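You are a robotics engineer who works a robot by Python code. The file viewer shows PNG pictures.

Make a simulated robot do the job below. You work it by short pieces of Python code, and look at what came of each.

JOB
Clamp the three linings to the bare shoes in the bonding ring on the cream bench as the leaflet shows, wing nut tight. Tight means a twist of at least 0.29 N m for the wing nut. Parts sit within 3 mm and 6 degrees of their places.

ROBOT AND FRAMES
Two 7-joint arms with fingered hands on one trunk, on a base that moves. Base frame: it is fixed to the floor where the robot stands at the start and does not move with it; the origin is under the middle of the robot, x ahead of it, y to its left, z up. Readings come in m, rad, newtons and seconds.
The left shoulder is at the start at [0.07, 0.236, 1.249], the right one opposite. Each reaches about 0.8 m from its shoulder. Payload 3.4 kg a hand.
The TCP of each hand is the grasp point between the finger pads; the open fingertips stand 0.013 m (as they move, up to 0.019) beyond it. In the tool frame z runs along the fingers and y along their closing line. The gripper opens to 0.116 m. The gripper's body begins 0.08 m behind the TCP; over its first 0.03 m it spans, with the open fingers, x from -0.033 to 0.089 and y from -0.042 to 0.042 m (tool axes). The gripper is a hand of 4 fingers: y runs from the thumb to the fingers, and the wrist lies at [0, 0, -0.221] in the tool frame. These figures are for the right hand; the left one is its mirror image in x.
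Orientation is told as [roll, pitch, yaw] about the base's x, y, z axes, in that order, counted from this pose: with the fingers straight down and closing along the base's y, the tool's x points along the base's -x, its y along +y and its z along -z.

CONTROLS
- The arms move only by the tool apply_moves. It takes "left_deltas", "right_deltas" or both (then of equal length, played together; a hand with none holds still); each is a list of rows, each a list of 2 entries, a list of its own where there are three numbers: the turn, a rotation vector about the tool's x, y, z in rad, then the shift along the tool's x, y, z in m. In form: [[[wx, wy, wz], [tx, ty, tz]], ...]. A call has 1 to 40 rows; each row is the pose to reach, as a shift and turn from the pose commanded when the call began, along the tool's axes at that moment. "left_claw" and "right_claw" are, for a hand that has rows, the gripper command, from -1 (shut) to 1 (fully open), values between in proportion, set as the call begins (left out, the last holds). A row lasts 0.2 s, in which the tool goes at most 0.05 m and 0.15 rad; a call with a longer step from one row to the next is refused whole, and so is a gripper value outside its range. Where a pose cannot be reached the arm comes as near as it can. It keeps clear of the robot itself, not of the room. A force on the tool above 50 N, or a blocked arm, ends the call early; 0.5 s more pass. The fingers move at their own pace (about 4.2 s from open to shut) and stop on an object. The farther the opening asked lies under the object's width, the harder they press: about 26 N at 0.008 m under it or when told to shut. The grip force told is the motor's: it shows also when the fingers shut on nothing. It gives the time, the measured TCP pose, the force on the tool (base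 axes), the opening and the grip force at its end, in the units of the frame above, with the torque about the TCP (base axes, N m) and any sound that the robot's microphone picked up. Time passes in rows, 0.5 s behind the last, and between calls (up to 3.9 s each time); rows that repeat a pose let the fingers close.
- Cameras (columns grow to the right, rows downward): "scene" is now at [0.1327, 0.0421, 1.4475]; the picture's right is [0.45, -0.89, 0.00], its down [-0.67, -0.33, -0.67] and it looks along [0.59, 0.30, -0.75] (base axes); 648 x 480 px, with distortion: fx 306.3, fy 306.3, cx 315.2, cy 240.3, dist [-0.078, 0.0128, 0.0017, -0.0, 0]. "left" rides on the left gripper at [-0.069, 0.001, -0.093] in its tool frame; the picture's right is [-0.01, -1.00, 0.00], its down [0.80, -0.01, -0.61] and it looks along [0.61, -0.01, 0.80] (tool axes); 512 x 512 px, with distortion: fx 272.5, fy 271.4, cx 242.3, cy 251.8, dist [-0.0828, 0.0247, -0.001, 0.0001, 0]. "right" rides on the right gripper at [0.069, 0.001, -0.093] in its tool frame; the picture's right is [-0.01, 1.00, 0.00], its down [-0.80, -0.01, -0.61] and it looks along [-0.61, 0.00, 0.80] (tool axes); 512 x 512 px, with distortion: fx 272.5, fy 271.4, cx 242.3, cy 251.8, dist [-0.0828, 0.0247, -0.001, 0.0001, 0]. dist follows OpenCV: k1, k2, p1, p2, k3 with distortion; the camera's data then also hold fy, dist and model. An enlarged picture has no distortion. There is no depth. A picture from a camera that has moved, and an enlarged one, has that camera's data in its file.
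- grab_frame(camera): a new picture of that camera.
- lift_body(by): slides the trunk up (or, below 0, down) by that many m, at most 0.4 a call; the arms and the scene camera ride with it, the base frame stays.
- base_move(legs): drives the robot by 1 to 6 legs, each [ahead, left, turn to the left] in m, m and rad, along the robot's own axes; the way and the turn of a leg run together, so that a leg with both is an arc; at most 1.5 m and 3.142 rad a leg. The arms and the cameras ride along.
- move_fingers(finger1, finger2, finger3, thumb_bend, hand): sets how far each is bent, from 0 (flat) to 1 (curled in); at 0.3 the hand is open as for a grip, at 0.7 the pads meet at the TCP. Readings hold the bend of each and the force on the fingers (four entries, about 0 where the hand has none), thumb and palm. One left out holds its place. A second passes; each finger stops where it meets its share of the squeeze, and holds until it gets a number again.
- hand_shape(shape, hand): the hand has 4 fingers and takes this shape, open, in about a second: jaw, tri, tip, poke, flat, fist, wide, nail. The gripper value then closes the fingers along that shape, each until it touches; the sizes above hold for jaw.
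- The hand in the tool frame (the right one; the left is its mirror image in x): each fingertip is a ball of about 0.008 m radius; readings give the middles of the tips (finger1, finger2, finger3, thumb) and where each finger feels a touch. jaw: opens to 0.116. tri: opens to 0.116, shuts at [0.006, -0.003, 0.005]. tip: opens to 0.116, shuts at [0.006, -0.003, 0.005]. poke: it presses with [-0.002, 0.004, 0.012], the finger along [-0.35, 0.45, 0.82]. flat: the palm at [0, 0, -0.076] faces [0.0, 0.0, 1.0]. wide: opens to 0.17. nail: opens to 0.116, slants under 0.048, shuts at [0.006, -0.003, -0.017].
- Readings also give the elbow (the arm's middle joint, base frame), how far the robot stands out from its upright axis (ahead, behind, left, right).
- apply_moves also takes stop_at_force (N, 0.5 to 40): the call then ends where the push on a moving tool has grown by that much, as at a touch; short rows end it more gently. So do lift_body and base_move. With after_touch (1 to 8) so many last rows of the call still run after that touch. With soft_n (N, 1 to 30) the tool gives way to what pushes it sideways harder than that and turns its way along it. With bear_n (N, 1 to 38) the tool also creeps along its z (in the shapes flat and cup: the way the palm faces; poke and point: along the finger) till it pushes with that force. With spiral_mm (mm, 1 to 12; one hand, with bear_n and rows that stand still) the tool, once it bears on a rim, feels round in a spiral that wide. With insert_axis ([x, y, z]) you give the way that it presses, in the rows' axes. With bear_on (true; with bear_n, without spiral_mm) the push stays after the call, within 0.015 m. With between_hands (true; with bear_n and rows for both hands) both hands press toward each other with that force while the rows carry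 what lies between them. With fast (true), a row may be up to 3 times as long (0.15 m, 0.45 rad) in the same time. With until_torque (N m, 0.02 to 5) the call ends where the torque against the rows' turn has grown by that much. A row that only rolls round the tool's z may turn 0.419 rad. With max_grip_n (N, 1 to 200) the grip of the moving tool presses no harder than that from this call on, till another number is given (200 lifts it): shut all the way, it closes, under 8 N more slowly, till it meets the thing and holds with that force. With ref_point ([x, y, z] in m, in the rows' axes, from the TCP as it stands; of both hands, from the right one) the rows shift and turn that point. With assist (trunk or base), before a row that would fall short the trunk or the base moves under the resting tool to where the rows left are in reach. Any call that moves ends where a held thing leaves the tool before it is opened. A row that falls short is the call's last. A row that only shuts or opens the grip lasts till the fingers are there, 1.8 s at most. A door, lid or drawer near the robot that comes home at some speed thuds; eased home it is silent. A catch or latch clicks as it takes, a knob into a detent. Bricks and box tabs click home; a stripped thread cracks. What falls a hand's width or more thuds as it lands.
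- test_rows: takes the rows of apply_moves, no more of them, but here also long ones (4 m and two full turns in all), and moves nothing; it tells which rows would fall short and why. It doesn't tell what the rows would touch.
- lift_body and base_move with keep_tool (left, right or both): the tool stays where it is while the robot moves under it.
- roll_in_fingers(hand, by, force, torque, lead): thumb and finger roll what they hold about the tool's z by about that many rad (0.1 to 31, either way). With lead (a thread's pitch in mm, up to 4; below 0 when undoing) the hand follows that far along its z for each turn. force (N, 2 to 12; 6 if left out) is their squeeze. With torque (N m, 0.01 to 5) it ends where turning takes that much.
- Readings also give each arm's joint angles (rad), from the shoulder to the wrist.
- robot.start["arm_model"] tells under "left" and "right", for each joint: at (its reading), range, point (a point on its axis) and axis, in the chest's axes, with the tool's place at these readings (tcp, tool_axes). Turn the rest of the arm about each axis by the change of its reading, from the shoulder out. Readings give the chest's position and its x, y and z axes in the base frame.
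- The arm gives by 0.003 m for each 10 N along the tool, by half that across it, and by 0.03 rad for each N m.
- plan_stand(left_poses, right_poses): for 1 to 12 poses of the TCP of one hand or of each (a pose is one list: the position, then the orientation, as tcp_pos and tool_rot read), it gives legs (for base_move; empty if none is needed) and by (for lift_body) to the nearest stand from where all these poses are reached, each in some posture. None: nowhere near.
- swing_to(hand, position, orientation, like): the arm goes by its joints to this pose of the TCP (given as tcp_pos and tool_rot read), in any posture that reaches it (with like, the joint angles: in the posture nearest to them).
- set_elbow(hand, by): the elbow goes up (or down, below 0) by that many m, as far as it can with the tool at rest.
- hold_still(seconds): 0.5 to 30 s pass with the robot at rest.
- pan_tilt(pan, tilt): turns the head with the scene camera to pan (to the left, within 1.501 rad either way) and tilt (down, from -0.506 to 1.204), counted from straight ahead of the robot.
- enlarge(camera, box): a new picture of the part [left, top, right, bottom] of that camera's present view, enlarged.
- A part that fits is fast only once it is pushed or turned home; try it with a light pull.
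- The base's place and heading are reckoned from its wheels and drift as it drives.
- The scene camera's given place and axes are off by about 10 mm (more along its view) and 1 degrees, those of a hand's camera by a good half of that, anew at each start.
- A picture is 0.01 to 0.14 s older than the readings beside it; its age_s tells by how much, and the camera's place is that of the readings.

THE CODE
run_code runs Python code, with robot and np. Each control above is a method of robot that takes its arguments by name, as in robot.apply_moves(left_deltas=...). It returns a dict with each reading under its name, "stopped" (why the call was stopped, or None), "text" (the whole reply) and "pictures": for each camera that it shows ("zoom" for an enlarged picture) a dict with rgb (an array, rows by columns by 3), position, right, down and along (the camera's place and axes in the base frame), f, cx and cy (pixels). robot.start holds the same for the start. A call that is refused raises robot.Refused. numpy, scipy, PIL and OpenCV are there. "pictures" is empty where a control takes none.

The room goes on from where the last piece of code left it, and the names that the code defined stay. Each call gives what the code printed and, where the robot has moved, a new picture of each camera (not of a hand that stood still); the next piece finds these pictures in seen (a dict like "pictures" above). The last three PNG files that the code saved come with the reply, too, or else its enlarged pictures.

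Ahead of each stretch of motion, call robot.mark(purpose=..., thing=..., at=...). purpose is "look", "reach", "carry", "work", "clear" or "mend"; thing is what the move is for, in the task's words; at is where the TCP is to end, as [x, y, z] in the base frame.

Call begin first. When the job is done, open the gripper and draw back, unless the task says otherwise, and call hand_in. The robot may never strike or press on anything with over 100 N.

Request:
begin()

```text
The code runs in /workdir/runs/start0.
time: 0.0
left_tcp_pos: [0.3301, 0.3798, 1.0631]
left_tool_rot: [-0.002, 0.002, 0.0]
left_contact_force: [-0.3, 0.3, 0.6]
left_wrist_torque: [0.0, 0.02, 0.02]
left_opening: 0.116
left_grasp_force: 0.1
left_shape: jaw
left_bend: [0.3, 0.3, 0.3, 0.3]
left_finger forces: [0.0, 0.0, 0.1, 0.1, 0.1, 0.1]
left_fingertips: [[-0.0192, 0.0655, 0.005], [0.0186, 0.0657, 0.0051], [0.0189, -0.0661, 0.0047], [-0.0186, -0.0663, 0.0051]]
left_joint angles: [-0.201, 1.196, 0.497, 2.269, 1.45, -2.014, 2.11]
left_elbow: [0.0752, 0.4975, 1.1558]
right_tcp_pos: [0.4451, 0.0429, 1.076]
right_tool_rot: [-0.003, 0.001, 0.002]
right_contact_force: [-0.5, 0.2, -0.2]
right_wrist_torque: [0.02, 0.01, 0.04]
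right_opening: 0.1158
right_grasp_force: 0.1
right_shape: jaw
right_bend: [0.3, 0.3, 0.3, 0.3]
right_finger forces: [0.1, 0.0, 0.1, 0.0, 0.1, 0.0]
right_fingertips: [[0.019, 0.0662, 0.0053], [-0.0183, 0.0661, 0.0056], [-0.0187, -0.0659, 0.0054], [0.0186, -0.0654, 0.0055]]
right_joint angles: [1.26, 0.019, -1.058, 1.466, 1.168, -2.012, -0.3]
right_elbow: [0.3348, -0.2162, 1.1802]
trunk travel left (down, up): [-0.756, 0.184]
robot x, y, heading: [-0.0014, 0.0, -0.001]
stands out: [0.489, 0.263, 0.571, 0.299]
chest position: [0.0024, 0.0035, 1.2496]
chest axes: [[1.0, 0.0, -0.0023], [0.0, 1.0, -0.0016], [0.0023, 0.0016, 1.0]]
head pan, tilt: [0.464, 0.841]
at 0 s; pictures: scene, right, left
```

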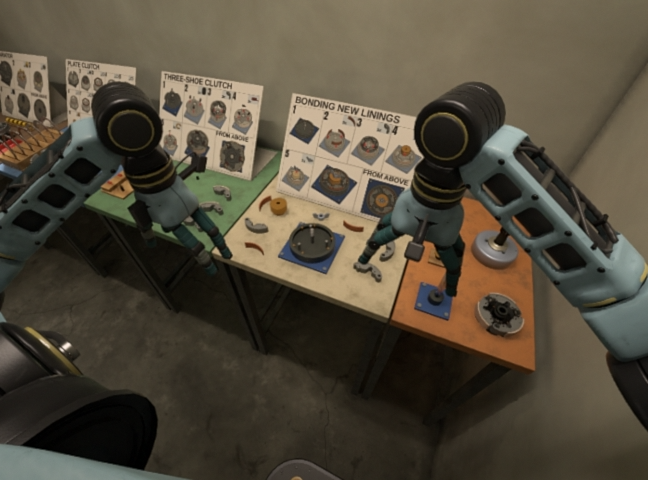

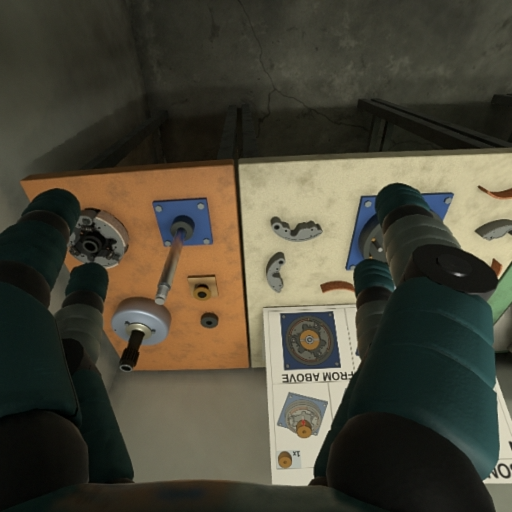

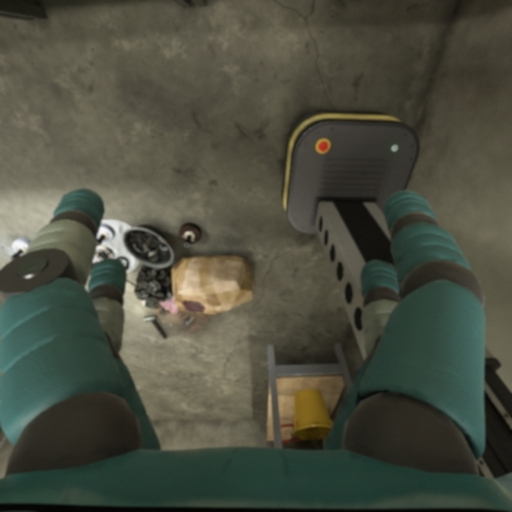

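```python
print(robot.start.keys())
for k,v in robot.start.items():
    if k not in('pictures','text'): print(k,v)
p=robot.start['pictures']
for c in p: print(c,{k:v for k,v in p[c].items() if k!='rgb'})
r=robot.enlarge(camera='scene',box=[270,85,430,225])
r=robot.enlarge(camera='scene',box=[230,180,410,300])
r=robot.enlarge(camera='right',box=[255,295,375,415])
print(r['text'])
print({k:v for k,v in r['pictures']['zoom'].items() if k!='rgb'}, r['pictures']['zoom']['rgb'].shape)
```

```text
dict_keys(['stopped', 'text', 'time', 'left_tcp_pos', 'left_tool_rot', 'left_contact_force', 'left_wrist_torque', 'left_opening', 'left_grasp_force', 'left_shape', 'left_bend', 'left_finger forces', 'left_fingertips', 'left_joint angles', 'left_elbow', 'right_tcp_pos', 'right_tool_rot', 'right_contact_force', 'right_wrist_torque', 'right_opening', 'right_grasp_force', 'right_shape', 'right_bend', 'right_finger forces', 'right_fingertips', 'right_joint angles', 'right_elbow', 'trunk travel left (down, up)', 'robot x, y, heading', 'stands out', 'chest position', 'chest axes', 'head pan, tilt', 'pictures', 'arm_model'])
stopped None
time 0.0
left_tcp_pos [0.3301, 0.3798, 1.0631]
left_tool_rot [-0.002, 0.002, 0.0]
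left_contact_force [-0.3, 0.3, 0.6]
left_wrist_torque [0.0, 0.02, 0.02]
left_opening 0.116
left_grasp_force 0.1
left_shape jaw
left_bend [0.3, 0.3, 0.3, 0.3]
left_finger forces [0.0, 0.0, 0.1, 0.1, 0.1, 0.1]
left_fingertips [[-0.0192, 0.0655, 0.005], [0.0186, 0.0657, 0.0051], [0.0189, -0.0661, 0.0047], [-0.0186, -0.0663, 0.0051]]
left_joint angles [-0.201, 1.196, 0.497, 2.269, 1.45, -2.014, 2.11]
left_elbow [0.0752, 0.4975, 1.1558]
right_tcp_pos [0.4451, 0.0429, 1.076]
right_tool_rot [-0.003, 0.001, 0.002]
right_contact_force [-0.5, 0.2, -0.2]
right_wrist_torque [0.02, 0.01, 0.04]
right_opening 0.1158
right_grasp_force 0.1
right_shape jaw
right_bend [0.3, 0.3, 0.3, 0.3]
right_finger forces [0.1, 0.0, 0.1, 0.0, 0.1, 0.0]
right_fingertips [[0.019, 0.0662, 0.0053], [-0.0183, 0.0661, 0.0056], [-0.0187, -0.0659, 0.0054], [0.0186, -0.0654, 0.0055]]
right_joint angles [1.26, 0.019, -1.058, 1.466, 1.168, -2.012, -0.3]
right_elbow [0.3348, -0.2162, 1.1802]
trunk travel left (down, up) [-0.756, 0.184]
robot x, y, heading [-0.0014, 0.0, -0.001]
stands out [0.489, 0.263, 0.571, 0.299]
chest position [0.0024, 0.0035, 1.2496]
chest axes [[1.0, 0.0, -0.0023], [0.0, 1.0, -0.0016], [0.0023, 0.0016, 1.0]]
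head pan, tilt [0.464, 0.841]
arm_model {'left': {'at': [-0.20054, 1.1959, 0.49777, 2.26858, 1.45019, -2.01481, 2.1101], 'range': [[-1.15192, 2.96706], [-0.40143, 2.56563], [-2.56563, 2.56563], [0.03491, 2.51327], [-2.86234, 2.86234], [-2.00713, 2.00713], [-3.00197, 3.00197]], 'point': [[0.0672, 0.1671, 0.0005], [0.0672, 0.234, 0.0006], [0.0612, 0.3104, -0.0287], [0.0747, 0.4937, -0.0896], [0.1657, 0.4723, -0.0507], [0.3253, 0.3764, 0.0382], [0.3255, 0.3765, -0.0168]], 'axis': [[0.0, -1.0, -0.0016], [0.9804, 0.0003, -0.1969], [0.0721, -0.9312, 0.3574], [0.3071, -0.3202, -0.8962], [-0.7735, 0.4646, -0.431], [-0.5135, -0.8581, -0.0035], [-0.0032, -0.0021, 1.0]], 'slides': [False, False, False, False, False, False, False], 'tcp': [0.326, 0.3768, -0.1832], 'tool_axes': [[-1.0, -0.0001, -0.0032], [-0.0001, 1.0, 0.0021], [0.0032, 0.0021, -1.0]]}, 'right': {'at': [1.2596, 0.01885, -1.05697, 1.46538, 1.16728, -2.01254, -0.29967], 'range': [[-1.15192, 2.96706], [-0.40143, 2.56563], [-2.56563, 2.56563], [0.03491, 2.51327], [-2.86234, 2.86234], [-2.00713, 2.00713], [-3.00197, 3.00197]], 'point': [[0.0672, -0.1712, 0.0], [0.0672, -0.2381, -0.0001], [0.1453, -0.2396, -0.0251], [0.3324, -0.2182, -0.07], [0.3847, -0.1375, -0.0383], [0.4393, 0.0406, 0.0505], [0.4395, 0.0407, -0.0045]], 'axis': [[0.0, -1.0, -0.0016], [-0.3041, 0.0016, -0.9526], [0.9525, -0.0184, -0.3041], [0.256, -0.4928, 0.8317], [0.2644, 0.8632, 0.4301], [0.9557, -0.2945, 0.0034], [0.0041, 0.0017, -1.0]], 'slides': [False, False, False, False, False, False, False], 'tcp': [0.4402, 0.041, -0.171], 'tool_axes': [[-1.0, -0.0008, -0.0041], [-0.0008, 1.0, 0.0017], [0.0041, 0.0017, -1.0]]}}
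scene {'position': array([0.1327, 0.0421, 1.4475]), 'right': array([ 4.475e-01, -8.943e-01,  4.000e-04]), 'down': array([-0.6678, -0.3345, -0.665 ]), 'along': array([ 0.5949,  0.2973, -0.7469]), 'f': 306.3, 'cx': 315.2, 'cy': 240.3, 'fy': 306.3, 'dist': array([-0.078 ,  0.0128,  0.0017, -0.    ,  0.    ]), 'model': 'radial', 'age_s': 0.021}
right {'position': array([0.3767, 0.0446, 1.1692]), 'right': array([ 7.7e-03,  1.0e+00, -4.0e-04]), 'down': array([ 0.7949, -0.0058,  0.6066]), 'along': array([ 0.6066, -0.0049, -0.795 ]), 'f': 272.5, 'cx': 242.3, 'cy': 251.8, 'fy': 271.4, 'dist': array([-0.0828,  0.0247, -0.001 ,  0.0001,  0.    ]), 'model': 'radial', 'age_s': 0.023}
left {'position': array([0.4006, 0.3809, 1.1556]), 'right': array([ 8.5e-03, -1.0e+00,  8.0e-04]), 'down': array([-0.794 , -0.0063,  0.608 ]), 'along': array([-0.608, -0.006, -0.794]), 'f': 272.5, 'cx': 242.3, 'cy': 251.8, 'fy': 271.4, 'dist': array([-0.0828,  0.0247, -0.001 ,  0.0001,  0.    ]), 'model': 'radial', 'age_s': 0.022}
3.99 times; it has an f, cx and cy of its own
{'position': array([0.3767, 0.0446, 1.1692]), 'right': array([ 7.7e-03,  1.0e+00, -4.0e-04]), 'down': array([ 0.7949, -0.0058,  0.6066]), 'along': array([ 0.6066, -0.0049, -0.795 ]), 'f': 1088.2, 'cx': -46.9, 'cy': -173.8, 'age_s': 0.023} (512, 512, 3)
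at 0 s; pictures: 002_zoom.png, 003_zoom.png, 004_zoom.png
```

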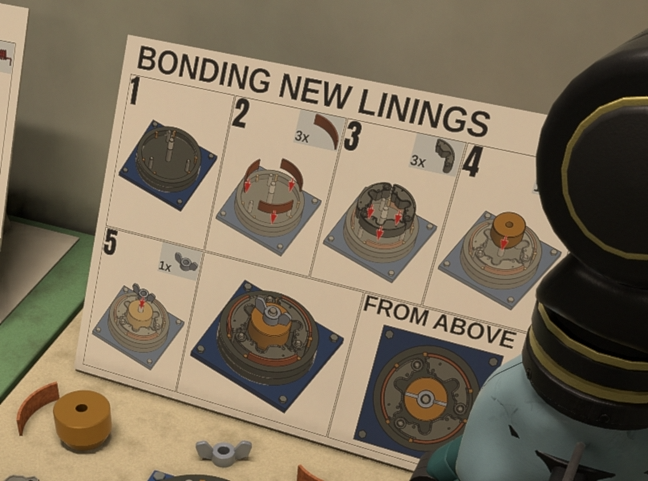

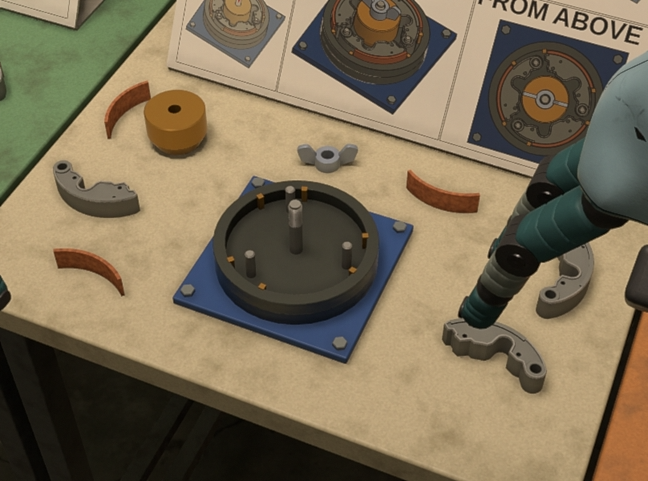

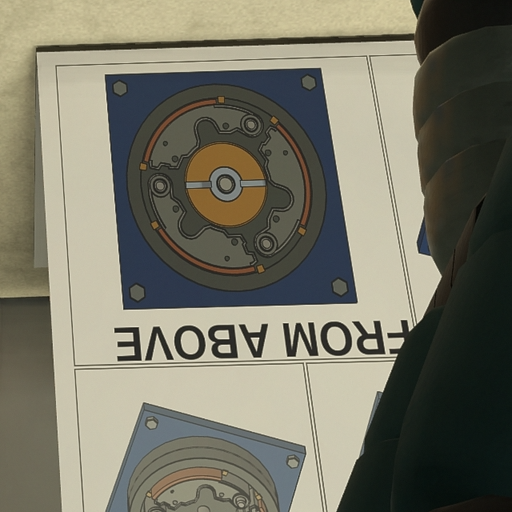

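```python
r=robot.enlarge(camera='scene',box=[285,105,365,165])
print(r['text'])
r=robot.enlarge(camera='scene',box=[345,112,425,172])
r=robot.enlarge(camera='scene',box=[278,148,358,208])
```

```text
7.74 times; it has an f, cx and cy of its own
at 0 s; pictures: 005_zoom.png, 006_zoom.png, 007_zoom.png
```

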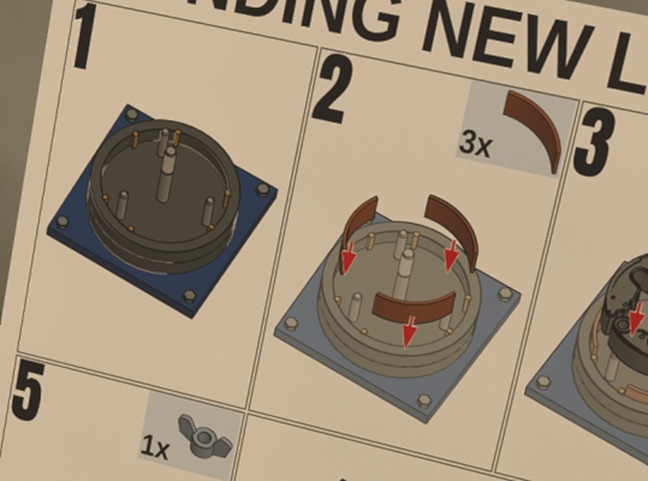

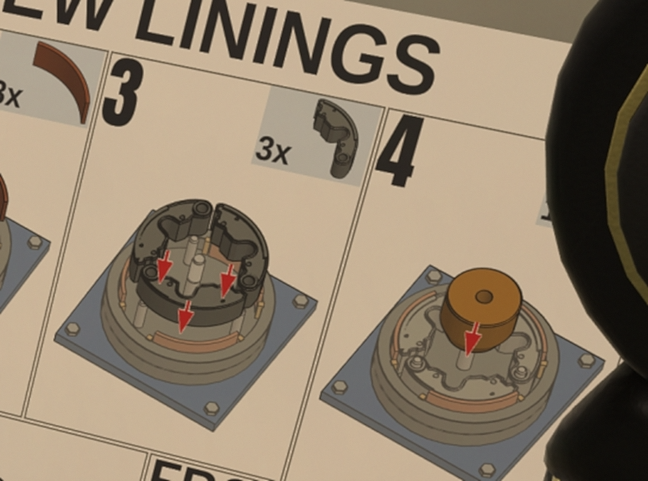

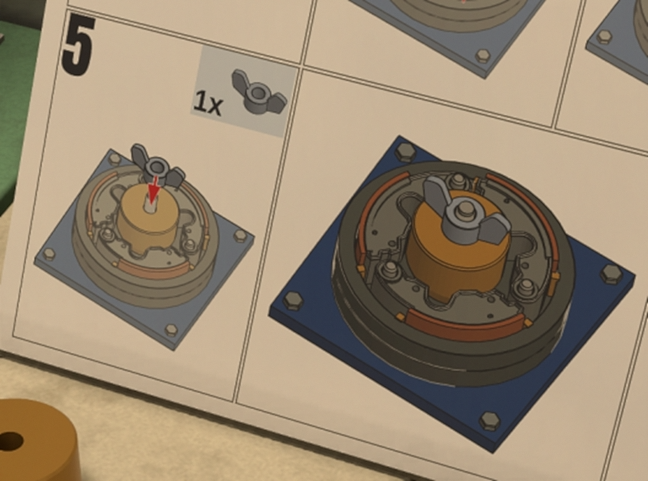

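```python
r=robot.enlarge(camera='scene',box=[270,208,360,278])
print(r['text'])
r=robot.enlarge(camera='scene',box=[230,190,320,260])
r=robot.enlarge(camera='right',box=[255,205,345,295])
```

```text
6.85 times; it has an f, cx and cy of its own
at 0 s; pictures: 008_zoom.png, 009_zoom.png, 010_zoom.png
```

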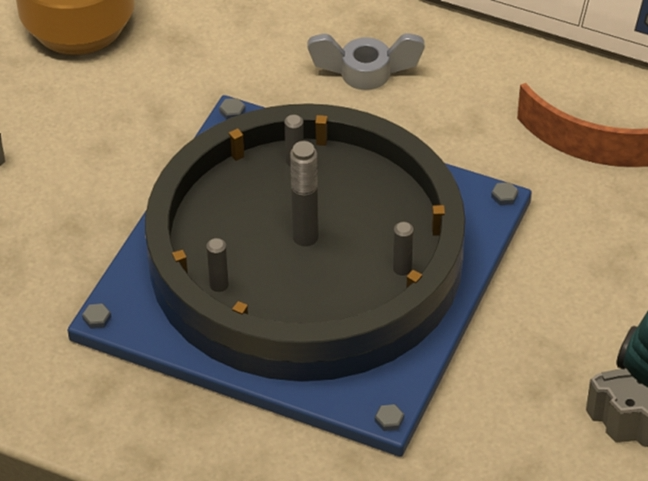

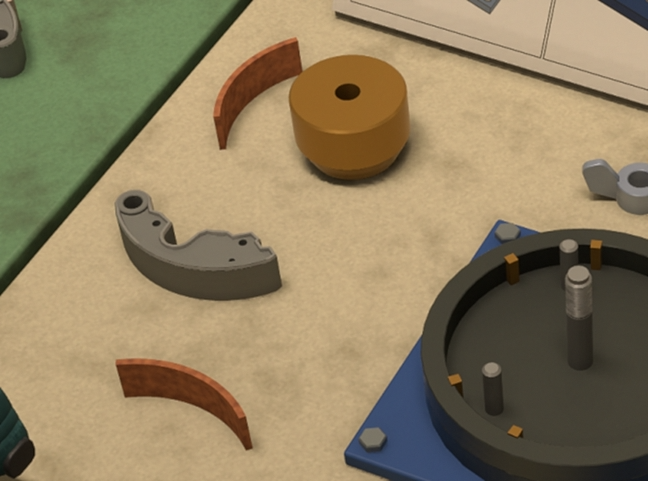

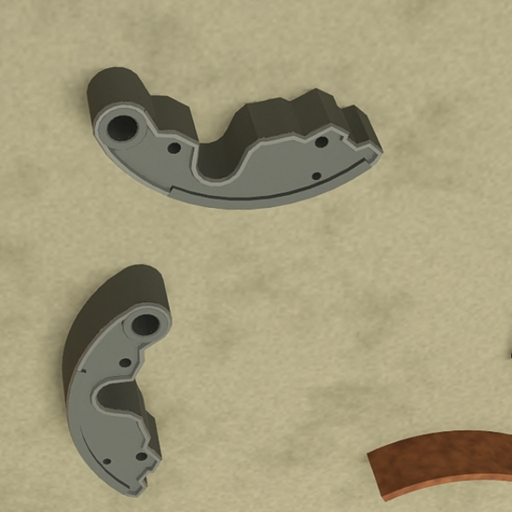

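```python
import cv2, os, pickle
from PIL import Image, ImageDraw
from scipy.spatial.transform import Rotation as Rot
from scipy.optimize import least_squares
print(os.getcwd(), os.listdir('.'))
def camR(p): return np.array([p['right'],p['down'],p['along']]).T
def ortho(R):
    u,s,vt=np.linalg.svd(R); return u@vt
def K_(p): return np.array([[p['f'],0,p['cx']],[0,p.get('fy',p['f']),p['cy']],[0,0,1.]])
def D_(p): return np.array(p.get('dist',np.zeros(5)),float)
def ray(p,u,v):
    n=cv2.undistortPoints(np.array([[[u,v]]],float),K_(p),D_(p))[0,0]
    d=ortho(camR(p))@np.array([n[0],n[1],1]); return np.array(p['position'],float),d/np.linalg.norm(d)
def onz(p,u,v,z):
    o,d=ray(p,u,v); return o+d*(z-o[2])/d[2]
def proj(p,X):
    X=np.atleast_2d(np.array(X,float)); c=(X-p['position'])@ortho(camR(p))
    x=c[:,0]/c[:,2]; y=c[:,1]/c[:,2]; k1,k2,p1,p2,k3=D_(p); r2=x*x+y*y
    g=1+k1*r2+k2*r2**2+k3*r2**3
    xd=x*g+2*p1*x*y+p2*(r2+2*x*x); yd=y*g+p1*(r2+2*y*y)+2*p2*x*y
    return np.stack([p['f']*xd+p['cx'],p.get('fy',p['f'])*yd+p['cy']],1)
def tri(obs):
    A=np.zeros((3,3));b=np.zeros(3);rs=[]
    for p,u,v in obs:
        o,d=ray(p,u,v);M=np.eye(3)-np.outer(d,d);A+=M;b+=M@o;rs.append((o,M))
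    X=np.linalg.solve(A,b); return X,[float(np.linalg.norm(M@(X-o))) for o,M in rs]
def zoom(cam,box):
    return robot.enlarge(camera=cam,box=[int(round(b)) for b in box])['pictures']['zoom']
S0=robot.start['pictures']
zs_ring=zoom('scene',[270,208,360,278])
zs_left=zoom('scene',[230,190,320,260])
zs_right=zoom('scene',[330,215,420,285])
zr_ring=zoom('right',[340,180,460,300])
zr_left=zoom('right',[422,170,512,290])
zr_right=zoom('right',[255,205,345,295])
Image.fromarray(zs_right['rgb']).save('a.png');Image.fromarray(zr_ring['rgb']).save('b.png');Image.fromarray(zr_left['rgb']).save('c.png')
```

```text
/workdir/runs/start0 ['now.json', '.link', '.new', '.mark', '.shown', 'printed.txt', 'pics']
at 0 s; pictures: a.png, b.png, c.png
```

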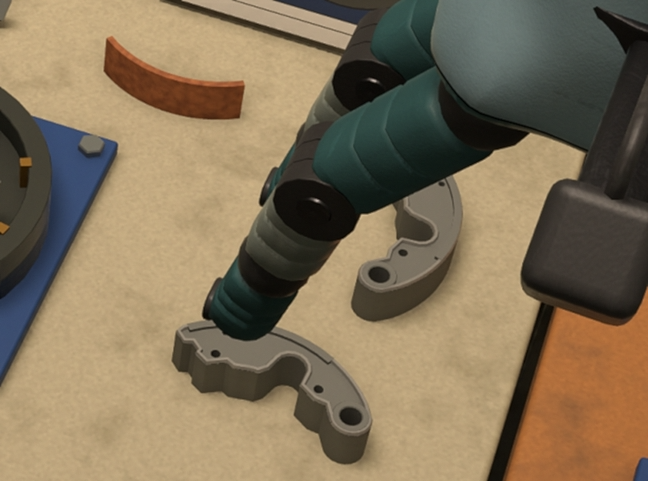

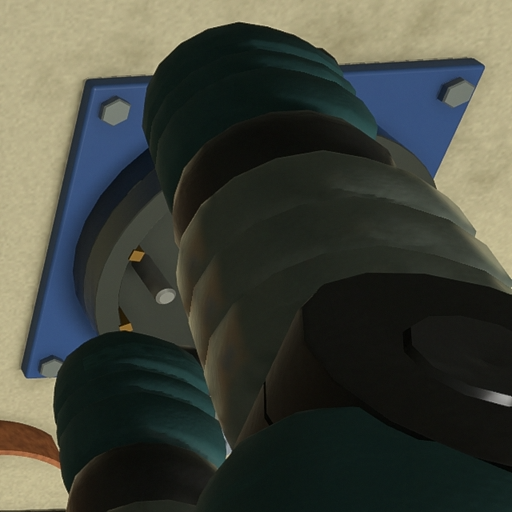

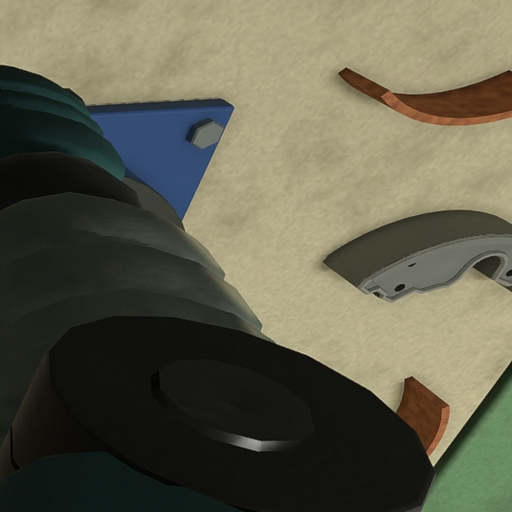

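```python
np.set_printoptions(precision=4,suppress=True,linewidth=160)
pairs={'boltFR':[(zs_ring,389,415),(zr_ring,115,111)],
'boltFL':[(zs_ring,96,314),(zr_ring,458,93)],
'pinR':[(zs_ring,403,229),(zr_ring,165,296)],
'shoeA hole':[(zs_right,350,415),(zr_right,122,127)],
'shoeB hole':[(zs_right,379,274),(zr_right,145,324)],
'lin end':[(zs_right,243,83),(zr_right,384,499)],
}
for k,o in pairs.items(): print(k,*tri(o))
def topview(p,z,x0,x1,y0,y1,res=0.0005):
    # image: up = +x, left=+y
    xs=np.arange(x1,x0,-res); ys=np.arange(y1,y0,-res)
    XX,YY=np.meshgrid(xs,ys,indexing='ij')
    uv=proj(p,np.stack([XX.ravel(),YY.ravel(),np.full(XX.size,z)],1)).astype(np.float32)
    return cv2.remap(p['rgb'],uv[:,0].reshape(XX.shape),uv[:,1].reshape(XX.shape),cv2.INTER_CUBIC)
```

```text
boltFR [0.5628 0.2301 0.8107] [0.0010665823492078865, 0.001066582349207985]
boltFL [0.5569 0.3544 0.8093] [0.0007395246405721248, 0.0007395246405721476]
pinR [0.6257 0.2551 0.8406] [0.0005298928204702337, 0.0005298928204702462]
shoeA hole [0.5937 0.0949 0.8255] [0.0011050264724736822, 0.0011050264724737598]
shoeB hole [0.6762 0.1087 0.808 ] [0.0007450538000314447, 0.0007450538000314281]
lin end [0.7456 0.1924 0.8146] [3.696794025767496e-05, 3.696794025758415e-05]
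at 0 s; pictures: none, as the robot has not moved
```

```python
zs_all=zoom('scene',[225,180,415,320])
def gridimg(img,x0,x1,y0,y1,res,step=0.05):
    im=Image.fromarray(img);d=ImageDraw.Draw(im)
    for x in np.arange(np.ceil(x0/step)*step,x1,step):
        v=(x1-x)/res; d.line([(0,v),(8,v)],fill=(255,0,0)); d.text((10,v-5),'%.3f'%x,fill=(255,0,0))
        for y in np.arange(np.ceil(y0/step)*step,y1,step):
            u=(y1-y)/res; d.line([(u-3,v),(u+3,v)],fill=(255,0,0)); d.line([(u,v-3),(u,v+3)],fill=(255,0,0))
    for y in np.arange(np.ceil(y0/step)*step,y1,step):
        u=(y1-y)/res; d.text((u-12,2),'%.3f'%y,fill=(255,0,0))
    return im
b=(0.48,0.86,0.02,0.56)
gridimg(topview(zs_all,0.815,*b),*b,0.0005).save('a.png')
zl=zoom('right',[275,305,345,375])
Image.fromarray(zl['rgb']).resize((1024,1024),Image.LANCZOS).save('b.png')
```

```text
at 0 s; pictures: a.png, b.png
```

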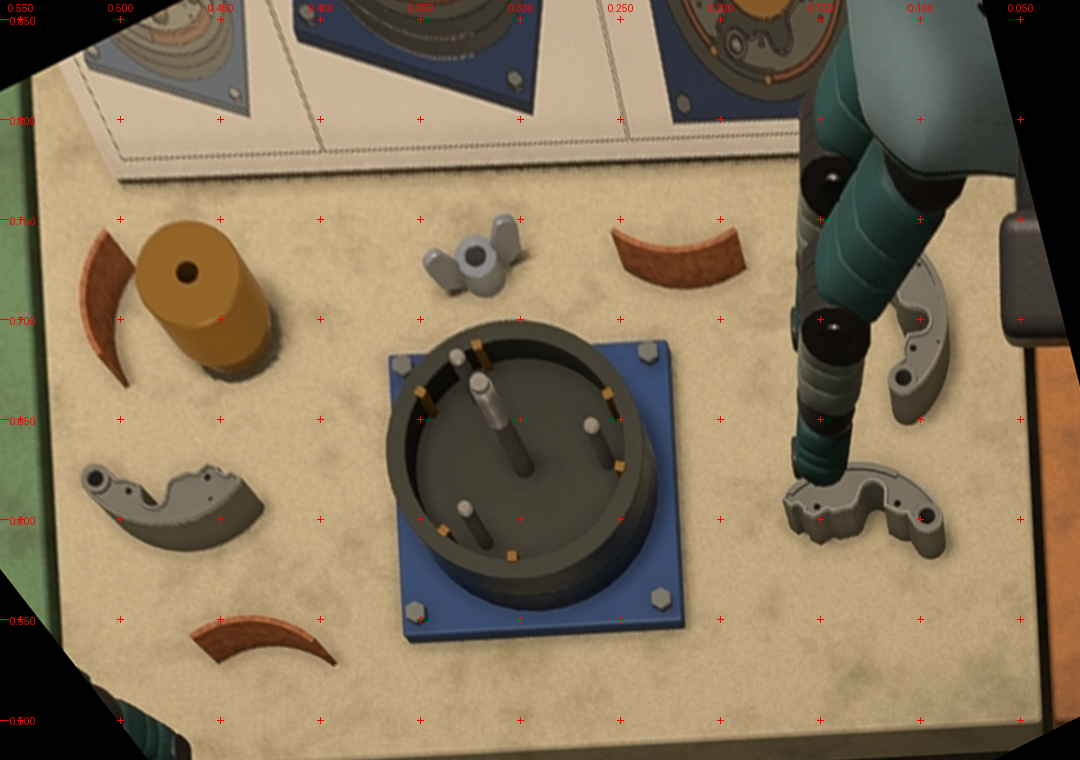

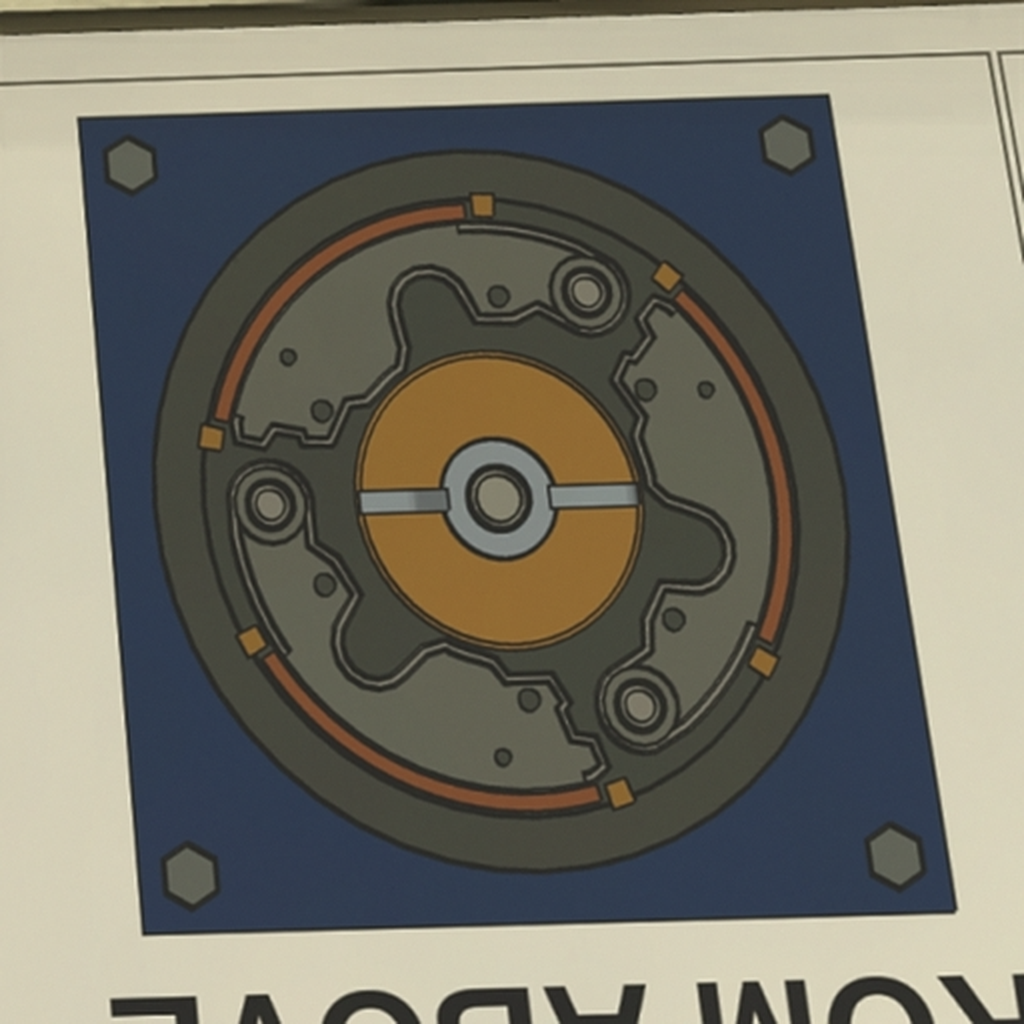

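```python
big=np.array(Image.fromarray(zl['rgb']).resize((1024,1024),Image.LANCZOS))
src=np.float32([[131,165],[787,144],[894,856],[190,876]])
sc=7.0
dst=np.float32([[-62,-62],[62,-62],[62,62],[-62,62]])*sc+512
H=cv2.getPerspectiveTransform(src,dst)
leaf=cv2.warpPerspective(big,H,(1024,1024),flags=cv2.INTER_CUBIC)
Image.fromarray(leaf).save('a.png')
def L(u,v):
    q=cv2.perspectiveTransform(np.float32([[[u,v]]]),H)[0,0]; q=(q-512)/sc; q[1]*=-1; return q,np.hypot(*q),np.degrees(np.arctan2(q[1],q[0]))
for n,uv in dict(c=(498,498),p1=(586,292),p2=(269,505),p3=(640,706),l1=(482,205),l2=(211,437),l3=(251,641),l4=(620,793),l5=(764,662),l6=(667,276),corner=(79,118),c2=(957,911)).items(): print(n,L(*uv))
# base outline from the left camera
for uv in [(350,113),(285,180),(418,150)]:
    print([onz(S0['left'],*uv,z) for z in (0.1,0.2,0.3)])
print('legs',onz(S0['scene'],262,352,0),onz(S0['scene'],362,397,0))
print('leaflet', tri([(S0['scene'],292,93),(S0['right'],511,500)]))
```

```text
c (array([-0.0885, -0.0348], dtype=float32), np.float32(0.095055506), np.float32(-158.54799))
p1 (array([20.692 , 36.0213], dtype=float32), np.float32(41.541424), np.float32(60.125305))
p2 (array([-41.9484,  -0.0465], dtype=float32), np.float32(41.948433), np.float32(-179.93643))
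p3 (array([ 20.8876, -36.1718], dtype=float32), np.float32(41.76951), np.float32(-59.995544))
l1 (array([ 3.3082, 52.5072], dtype=float32), np.float32(52.611286), np.float32(86.394875))
l2 (array([-51.4358,  12.1832], dtype=float32), np.float32(52.858974), np.float32(166.67435))
l3 (array([-47.4883, -23.3191], dtype=float32), np.float32(52.904842), np.float32(-153.8467))
l4 (array([ 15.3937, -50.4655], dtype=float32), np.float32(52.761124), np.float32(-73.036514))
l5 (array([ 44.0292, -29.4164], dtype=float32), np.float32(52.951828), np.float32(-33.747353))
l6 (array([36.1007, 38.4596], dtype=float32), np.float32(52.748478), np.float32(46.812073))
corner (array([-71.1456,  71.1267], dtype=float32), np.float32(100.60166), np.float32(135.00761))
c2 (array([ 71.5118, -71.1278], dtype=float32), np.float32(100.86183), np.float32(-44.845757))
[array([ 0.2245, -0.0079,  0.1   ]), array([0.2412, 0.029 , 0.2   ]), array([0.2578, 0.0658, 0.3   ])]
[array([-0.0358,  0.2019,  0.1   ]), array([0.0055, 0.2189, 0.2   ]), array([0.0469, 0.2358, 0.3   ])]
[array([ 0.101 , -0.3105,  0.1   ]), array([ 0.1294, -0.245 ,  0.2   ]), array([ 0.1578, -0.1795,  0.3   ])]
legs [0.5268 0.5253 0.    ] [0.5513 0.0201 0.    ]
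leaflet (array([0.9483, 0.5023, 1.077 ]), [0.024944983917604416, 0.024944983917604354])
at 0 s; pictures: a.png
```

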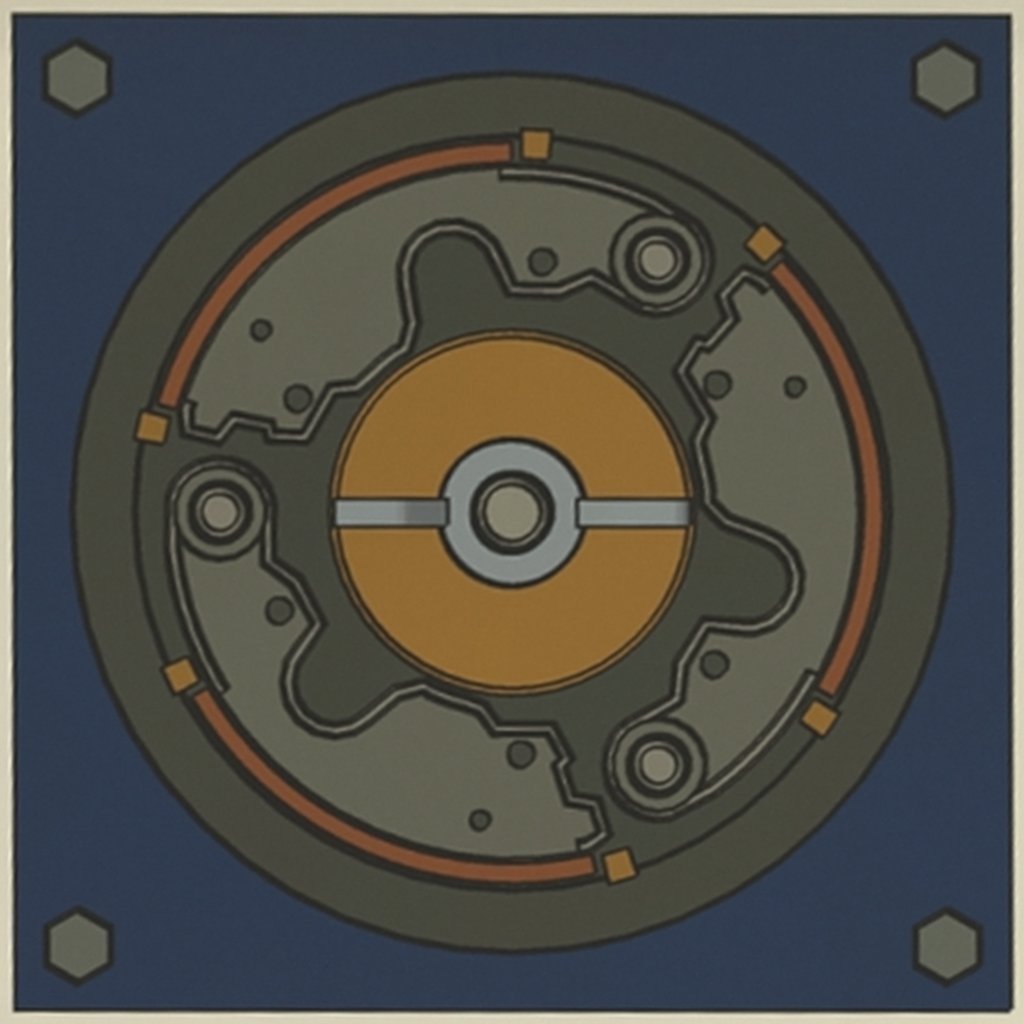

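```python
R0=np.diag([-1.,1,-1])
def rpy2R(r): return Rot.from_euler('xyz',r).as_matrix()@R0
def R2rpy(R): return Rot.from_matrix(R@R0.T).as_euler('xyz')
def Ryaw(deg): return rpy2R([0,0,np.radians(deg)])
AM=robot.start['arm_model']['right']
def fk(q):
    R=np.eye(3);t=np.zeros(3);pts=[]
    for i in range(7):
        a=np.array(AM['axis'][i]);a/=np.linalg.norm(a);p=np.array(AM['point'][i])
        pts.append(R@p+t)
        Ri=Rot.from_rotvec(a*(q[i]-AM['at'][i])).as_matrix()
        t=R@(p-Ri@p)+t;R=R@Ri
    return R@np.array(AM['tcp'])+t,R@np.array(AM['tool_axes']).T,np.array(pts)
lo,hi=np.array(AM['range']).T
def ik(p,R,q0):
    def f(q):
        pp,RR,_=fk(q); return np.r_[(pp-p)*100,Rot.from_matrix(RR@R.T).as_rotvec()*20,(q-q0)*0.05,(q-(lo+hi)/2)/(hi-lo)*0.1]
    s=least_squares(f,np.clip(q0,lo+1e-3,hi-1e-3),bounds=(lo,hi)); return s.x,np.linalg.norm(s.fun[:6])
seq=[('L1',.545,.43,-93),('s1',.667,.277,-112),('L2',.73,.22,-90),('s2',.58,.263,-52),('L3',.71,.515,0),('s3',.613,.346,8),('A',.61,.135,85),('pA',.655,.28,60),('B',.71,.1,5),('pB',.59,.27,-60),('C',.61,.47,-90),('pC',.62,.335,-180),('cone',.7,.45,-90),('ctr',.62,.295,-90),('nut',.725,.32,-60),('ctr',.62,.295,-60)]
for base,dz in [((0.21,0.48),0),((0.21,0.48),-0.08)]:
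    q=np.array(AM['at']);print(base,dz)
    for n,x,y,ps in seq:
        for z in (0.90,0.82):
            q,e=ik(np.array([x-base[0],y-base[1],z-1.25-dz]),Ryaw(ps),q)
        print(n,np.round(q,2),round(e,3))
print('shaft',tri([(S0['right'],160,301),(S0['scene'],449,257)]), onz(S0['right'],182,229,0.82))
zz=zoom('scene',[80,130,260,260])
```

```text
(0.21, 0.48) 0
L1 [ 0.47  0.4  -1.11  1.88  0.6  -1.71  1.21] 0.0
s1 [ 0.59  0.64 -0.9   1.6   0.84 -1.55  1.09] 0.0
L2 [ 0.75  0.61 -0.92  1.27  0.93 -1.47  0.47] 0.0
s2 [ 0.56  0.94 -1.09  1.97  0.91 -1.43  0.27] 0.0
L3 [ 0.97 -0.11 -1.26  0.82  0.89 -1.41 -0.69] 0.0
s3 [ 0.78  0.66 -1.29  1.78  0.93 -1.46 -0.65] 0.0
A [ 0.69  1.19 -1.18  1.79  1.16 -1.21 -2.45] 0.0
pA [ 0.81  0.76 -1.23  1.66  1.02 -1.4  -1.77] 0.0
B [ 0.77  0.89 -1.    1.26  1.14 -1.34 -1.38] 0.0
pB [ 0.51  0.87 -1.01  1.93  0.88 -1.48  0.38] 0.0
C [ 0.68  0.23 -1.18  1.54  0.71 -1.63  1.11] 0.0
pC [ 0.35  0.44 -0.71  1.76  0.56 -1.73  2.31] 0.0
cone [ 0.81  0.12 -1.08  1.15  0.74 -1.54  0.85] 0.0
ctr [ 0.59  0.74 -1.03  1.8   0.87 -1.52  0.88] 0.0
nut [ 0.85  0.45 -1.11  1.26  0.93 -1.47  0.17] 0.0
ctr [ 0.67  0.77 -1.14  1.8   0.92 -1.47  0.4 ] 0.0
(0.21, 0.48) -0.08
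L1 [ 0.76  0.47 -1.23  2.04  0.9  -1.79  1.41] 0.0
s1 [ 0.81  0.76 -1.01  1.76  1.05 -1.65  1.21] 0.0
L2 [ 0.91  0.73 -1.01  1.44  1.09 -1.59  0.57] 0.0
s2 [ 0.74  1.03 -1.09  2.13  1.09 -1.56  0.34] 0.0
L3 [ 1.11 -0.01 -1.3   1.05  1.04 -1.57 -0.57] 0.0
s3 [ 0.95  0.73 -1.28  1.94  1.1  -1.6  -0.57] 0.0
A [ 0.8   1.31 -1.12  1.95  1.28 -1.36 -2.43] 0.0
pA [ 0.94  0.83 -1.2   1.82  1.14 -1.56 -1.71] 0.0
B [ 0.87  1.   -0.99  1.43  1.22 -1.5  -1.32] 0.0
pB [ 0.7   0.97 -1.03  2.09  1.07 -1.6   0.46] 0.0
C [ 0.89  0.29 -1.24  1.71  0.93 -1.74  1.25] 0.0
pC [ 0.64  0.63 -0.91  1.92  0.89 -1.79  2.54] 0.0
cone [ 1.    0.22 -1.19  1.34  0.98 -1.65  0.99] 0.0
ctr [ 0.81  0.84 -1.11  1.96  1.07 -1.62  0.99] 0.0
nut [ 1.01  0.55 -1.16  1.44  1.09 -1.59  0.26] 0.0
ctr [ 0.85  0.86 -1.16  1.96  1.1  -1.59  0.48] 0.0
shaft (array([ 0.5405, -0.0222,  1.0225]), [0.0020378140398327068, 0.0020378140398326482]) [ 0.5987 -0.049   0.82  ]
at 0 s; pictures: 019_zoom.png
```

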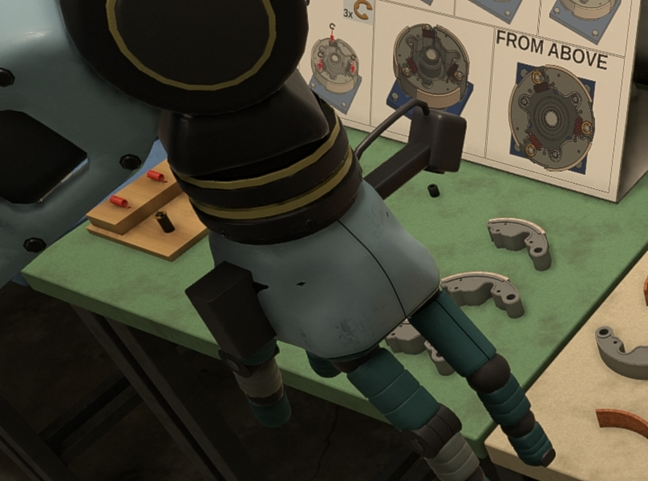

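```python
robot.mark(purpose='reach',thing='stand at the cream bench',at=[0.645,0.523,1.076])
r=robot.base_move(legs=[[0.20,0.48,0]])
print(r['text'])
robot.mark(purpose='look',thing='bonding ring and parts',at=r['right_tcp_pos'])
r=robot.pan_tilt(pan=-0.45,tilt=1.0)
print(r['text'])
last=r
```

```text
time: 3.9
left_tcp_pos: [0.5276, 0.8454, 1.0627]
left_tool_rot: [0.0, 0.002, -0.01]
left_contact_force: [0.1, -0.2, 0.0]
left_wrist_torque: [-0.02, 0.0, 0.02]
left_opening: 0.116
left_grasp_force: 0.1
left_shape: jaw
left_bend: [0.3, 0.3, 0.3, 0.3]
left_finger forces: [0.0, 0.1, 0.0, 0.0, 0.0, 0.1]
left_fingertips: [[-0.0192, 0.0655, 0.005], [0.0186, 0.0657, 0.0051], [0.0189, -0.0661, 0.0047], [-0.0186, -0.0663, 0.0051]]
left_joint angles: [-0.199, 1.197, 0.496, 2.269, 1.452, -2.014, 2.112]
left_elbow: [0.2744, 0.9617, 1.1586]
right_tcp_pos: [0.6387, 0.5085, 1.076]
right_tool_rot: [0.0, 0.001, -0.009]
right_contact_force: [0.2, 1.0, -0.4]
right_wrist_torque: [-0.04, 0.01, 0.02]
right_opening: 0.1158
right_grasp_force: 0.1
right_shape: jaw
right_bend: [0.3, 0.3, 0.3, 0.3]
right_finger forces: [0.1, 0.1, 0.0, 0.0, 0.0, 0.1]
right_fingertips: [[0.019, 0.0662, 0.0053], [-0.0183, 0.0661, 0.0056], [-0.0187, -0.0659, 0.0054], [0.0186, -0.0654, 0.0055]]
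right_joint angles: [1.26, 0.017, -1.058, 1.464, 1.168, -2.014, -0.3]
right_elbow: [0.5264, 0.2503, 1.1772]
trunk travel left (down, up): [-0.756, 0.184]
robot x, y, heading: [0.1928, 0.4675, -0.01]
stands out: [0.49, 0.263, 0.57, 0.299]
chest position: [0.1962, 0.4693, 1.2483]
chest axes: [[1.0, -0.0097, -0.0021], [0.0097, 1.0, -0.0012], [0.0021, 0.0012, 1.0]]
head pan, tilt: [0.464, 0.841]
time: 5.5
left_tcp_pos: [0.5278, 0.8459, 1.0624]
left_tool_rot: [0.0, 0.002, -0.008]
left_contact_force: [-0.8, 0.5, -0.1]
left_wrist_torque: [0.03, 0.01, 0.02]
left_opening: 0.116
left_grasp_force: 0.1
left_shape: jaw
left_bend: [0.3, 0.3, 0.3, 0.3]
left_finger forces: [0.1, 0.0, 0.0, 0.1, 0.0, 0.0]
left_fingertips: [[-0.0192, 0.0655, 0.005], [0.0186, 0.0657, 0.0051], [0.0189, -0.0661, 0.0047], [-0.0186, -0.0663, 0.0051]]
left_joint angles: [-0.201, 1.196, 0.496, 2.269, 1.452, -2.014, 2.112]
left_elbow: [0.2756, 0.9613, 1.1559]
right_tcp_pos: [0.6374, 0.5077, 1.0752]
right_tool_rot: [-0.002, 0.001, -0.009]
right_contact_force: [0.5, 0.1, 0.4]
right_wrist_torque: [0.01, -0.01, 0.01]
right_opening: 0.1158
right_grasp_force: 0.1
right_shape: jaw
right_bend: [0.3, 0.3, 0.3, 0.3]
right_finger forces: [0.0, 0.0, 0.0, 0.1, 0.0, 0.1]
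right_fingertips: [[0.019, 0.0662, 0.0053], [-0.0183, 0.0661, 0.0056], [-0.0187, -0.0659, 0.0054], [0.0186, -0.0654, 0.0055]]
right_joint angles: [1.26, 0.017, -1.058, 1.463, 1.168, -2.014, -0.3]
right_elbow: [0.5264, 0.2503, 1.1772]
trunk travel left (down, up): [-0.756, 0.184]
robot x, y, heading: [0.1928, 0.4675, -0.01]
stands out: [0.49, 0.263, 0.571, 0.299]
chest position: [0.1964, 0.4698, 1.2483]
chest axes: [[1.0, -0.0097, -0.0023], [0.0097, 1.0, -0.0016], [0.0023, 0.0016, 1.0]]
head pan, tilt: [-0.449, 1.002]
at 6 s; pictures: scene, right, left
```

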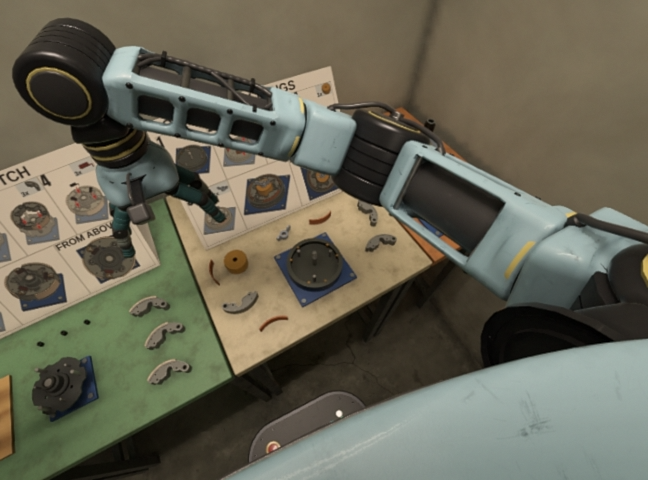

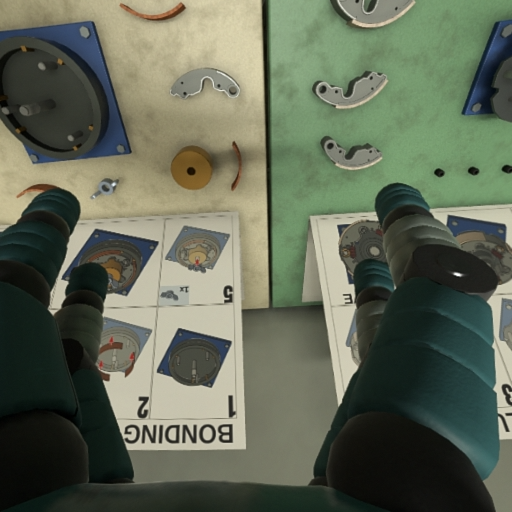

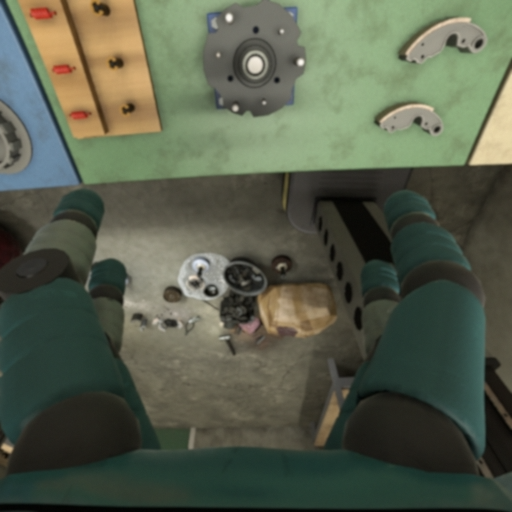

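```python
def pose(r): return np.array(r['right_tcp_pos']),rpy2R(r['right_tool_rot'])
def cam_in_tool(p,r):
    t,R=pose(r); return R.T@(p['position']-t),R.T@camR(p)
print(cam_in_tool(S0['right'],robot.start)); print(cam_in_tool(seen['right'],last))
g=robot.grab_frame(camera='right'); print(g['text'], g.keys())
V1=dict(seen); 
v1r_ring=zoom('right',[0,20,150,170])
v1s_ring=zoom('scene',[268,228,368,308])
v1r_left=zoom('right',[140,60,280,200])
v1r_L1=zoom('right',[110,0,196,86])
v1r_nut=zoom('right',[60,145,146,231])
v1s_left=zoom('scene',[190,245,310,340])
v1s_right=zoom('scene',[300,190,408,270])
v1s_nut=zoom('scene',[250,200,358,280])
def show(*ps,s=1):
    for p,n in zip(ps,'abc'):
        im=p if isinstance(p,Image.Image) else Image.fromarray(p['rgb'] if isinstance(p,dict) else p)
        if s!=1: im=im.resize((int(im.width*s),int(im.height*s)),Image.BICUBIC)
        im.save(n+'.png')
show(v1r_ring,v1s_ring,v1r_left,s=2)
```

```text
(array([ 0.0685,  0.0016, -0.0931]), array([[-0.0097, -0.7943, -0.6074],
       [ 1.    , -0.0092, -0.0037],
       [-0.0026, -0.6074,  0.7944]]))
(array([ 0.067 ,  0.0023, -0.095 ]), array([[-0.0096, -0.7958, -0.6055],
       [ 0.9999, -0.0066, -0.0072],
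       [ 0.0017, -0.6055,  0.7958]]))
taken dict_keys(['stopped', 'text', 'taken', 'pictures'])
at 6 s; pictures: a.png, b.png, c.png
```

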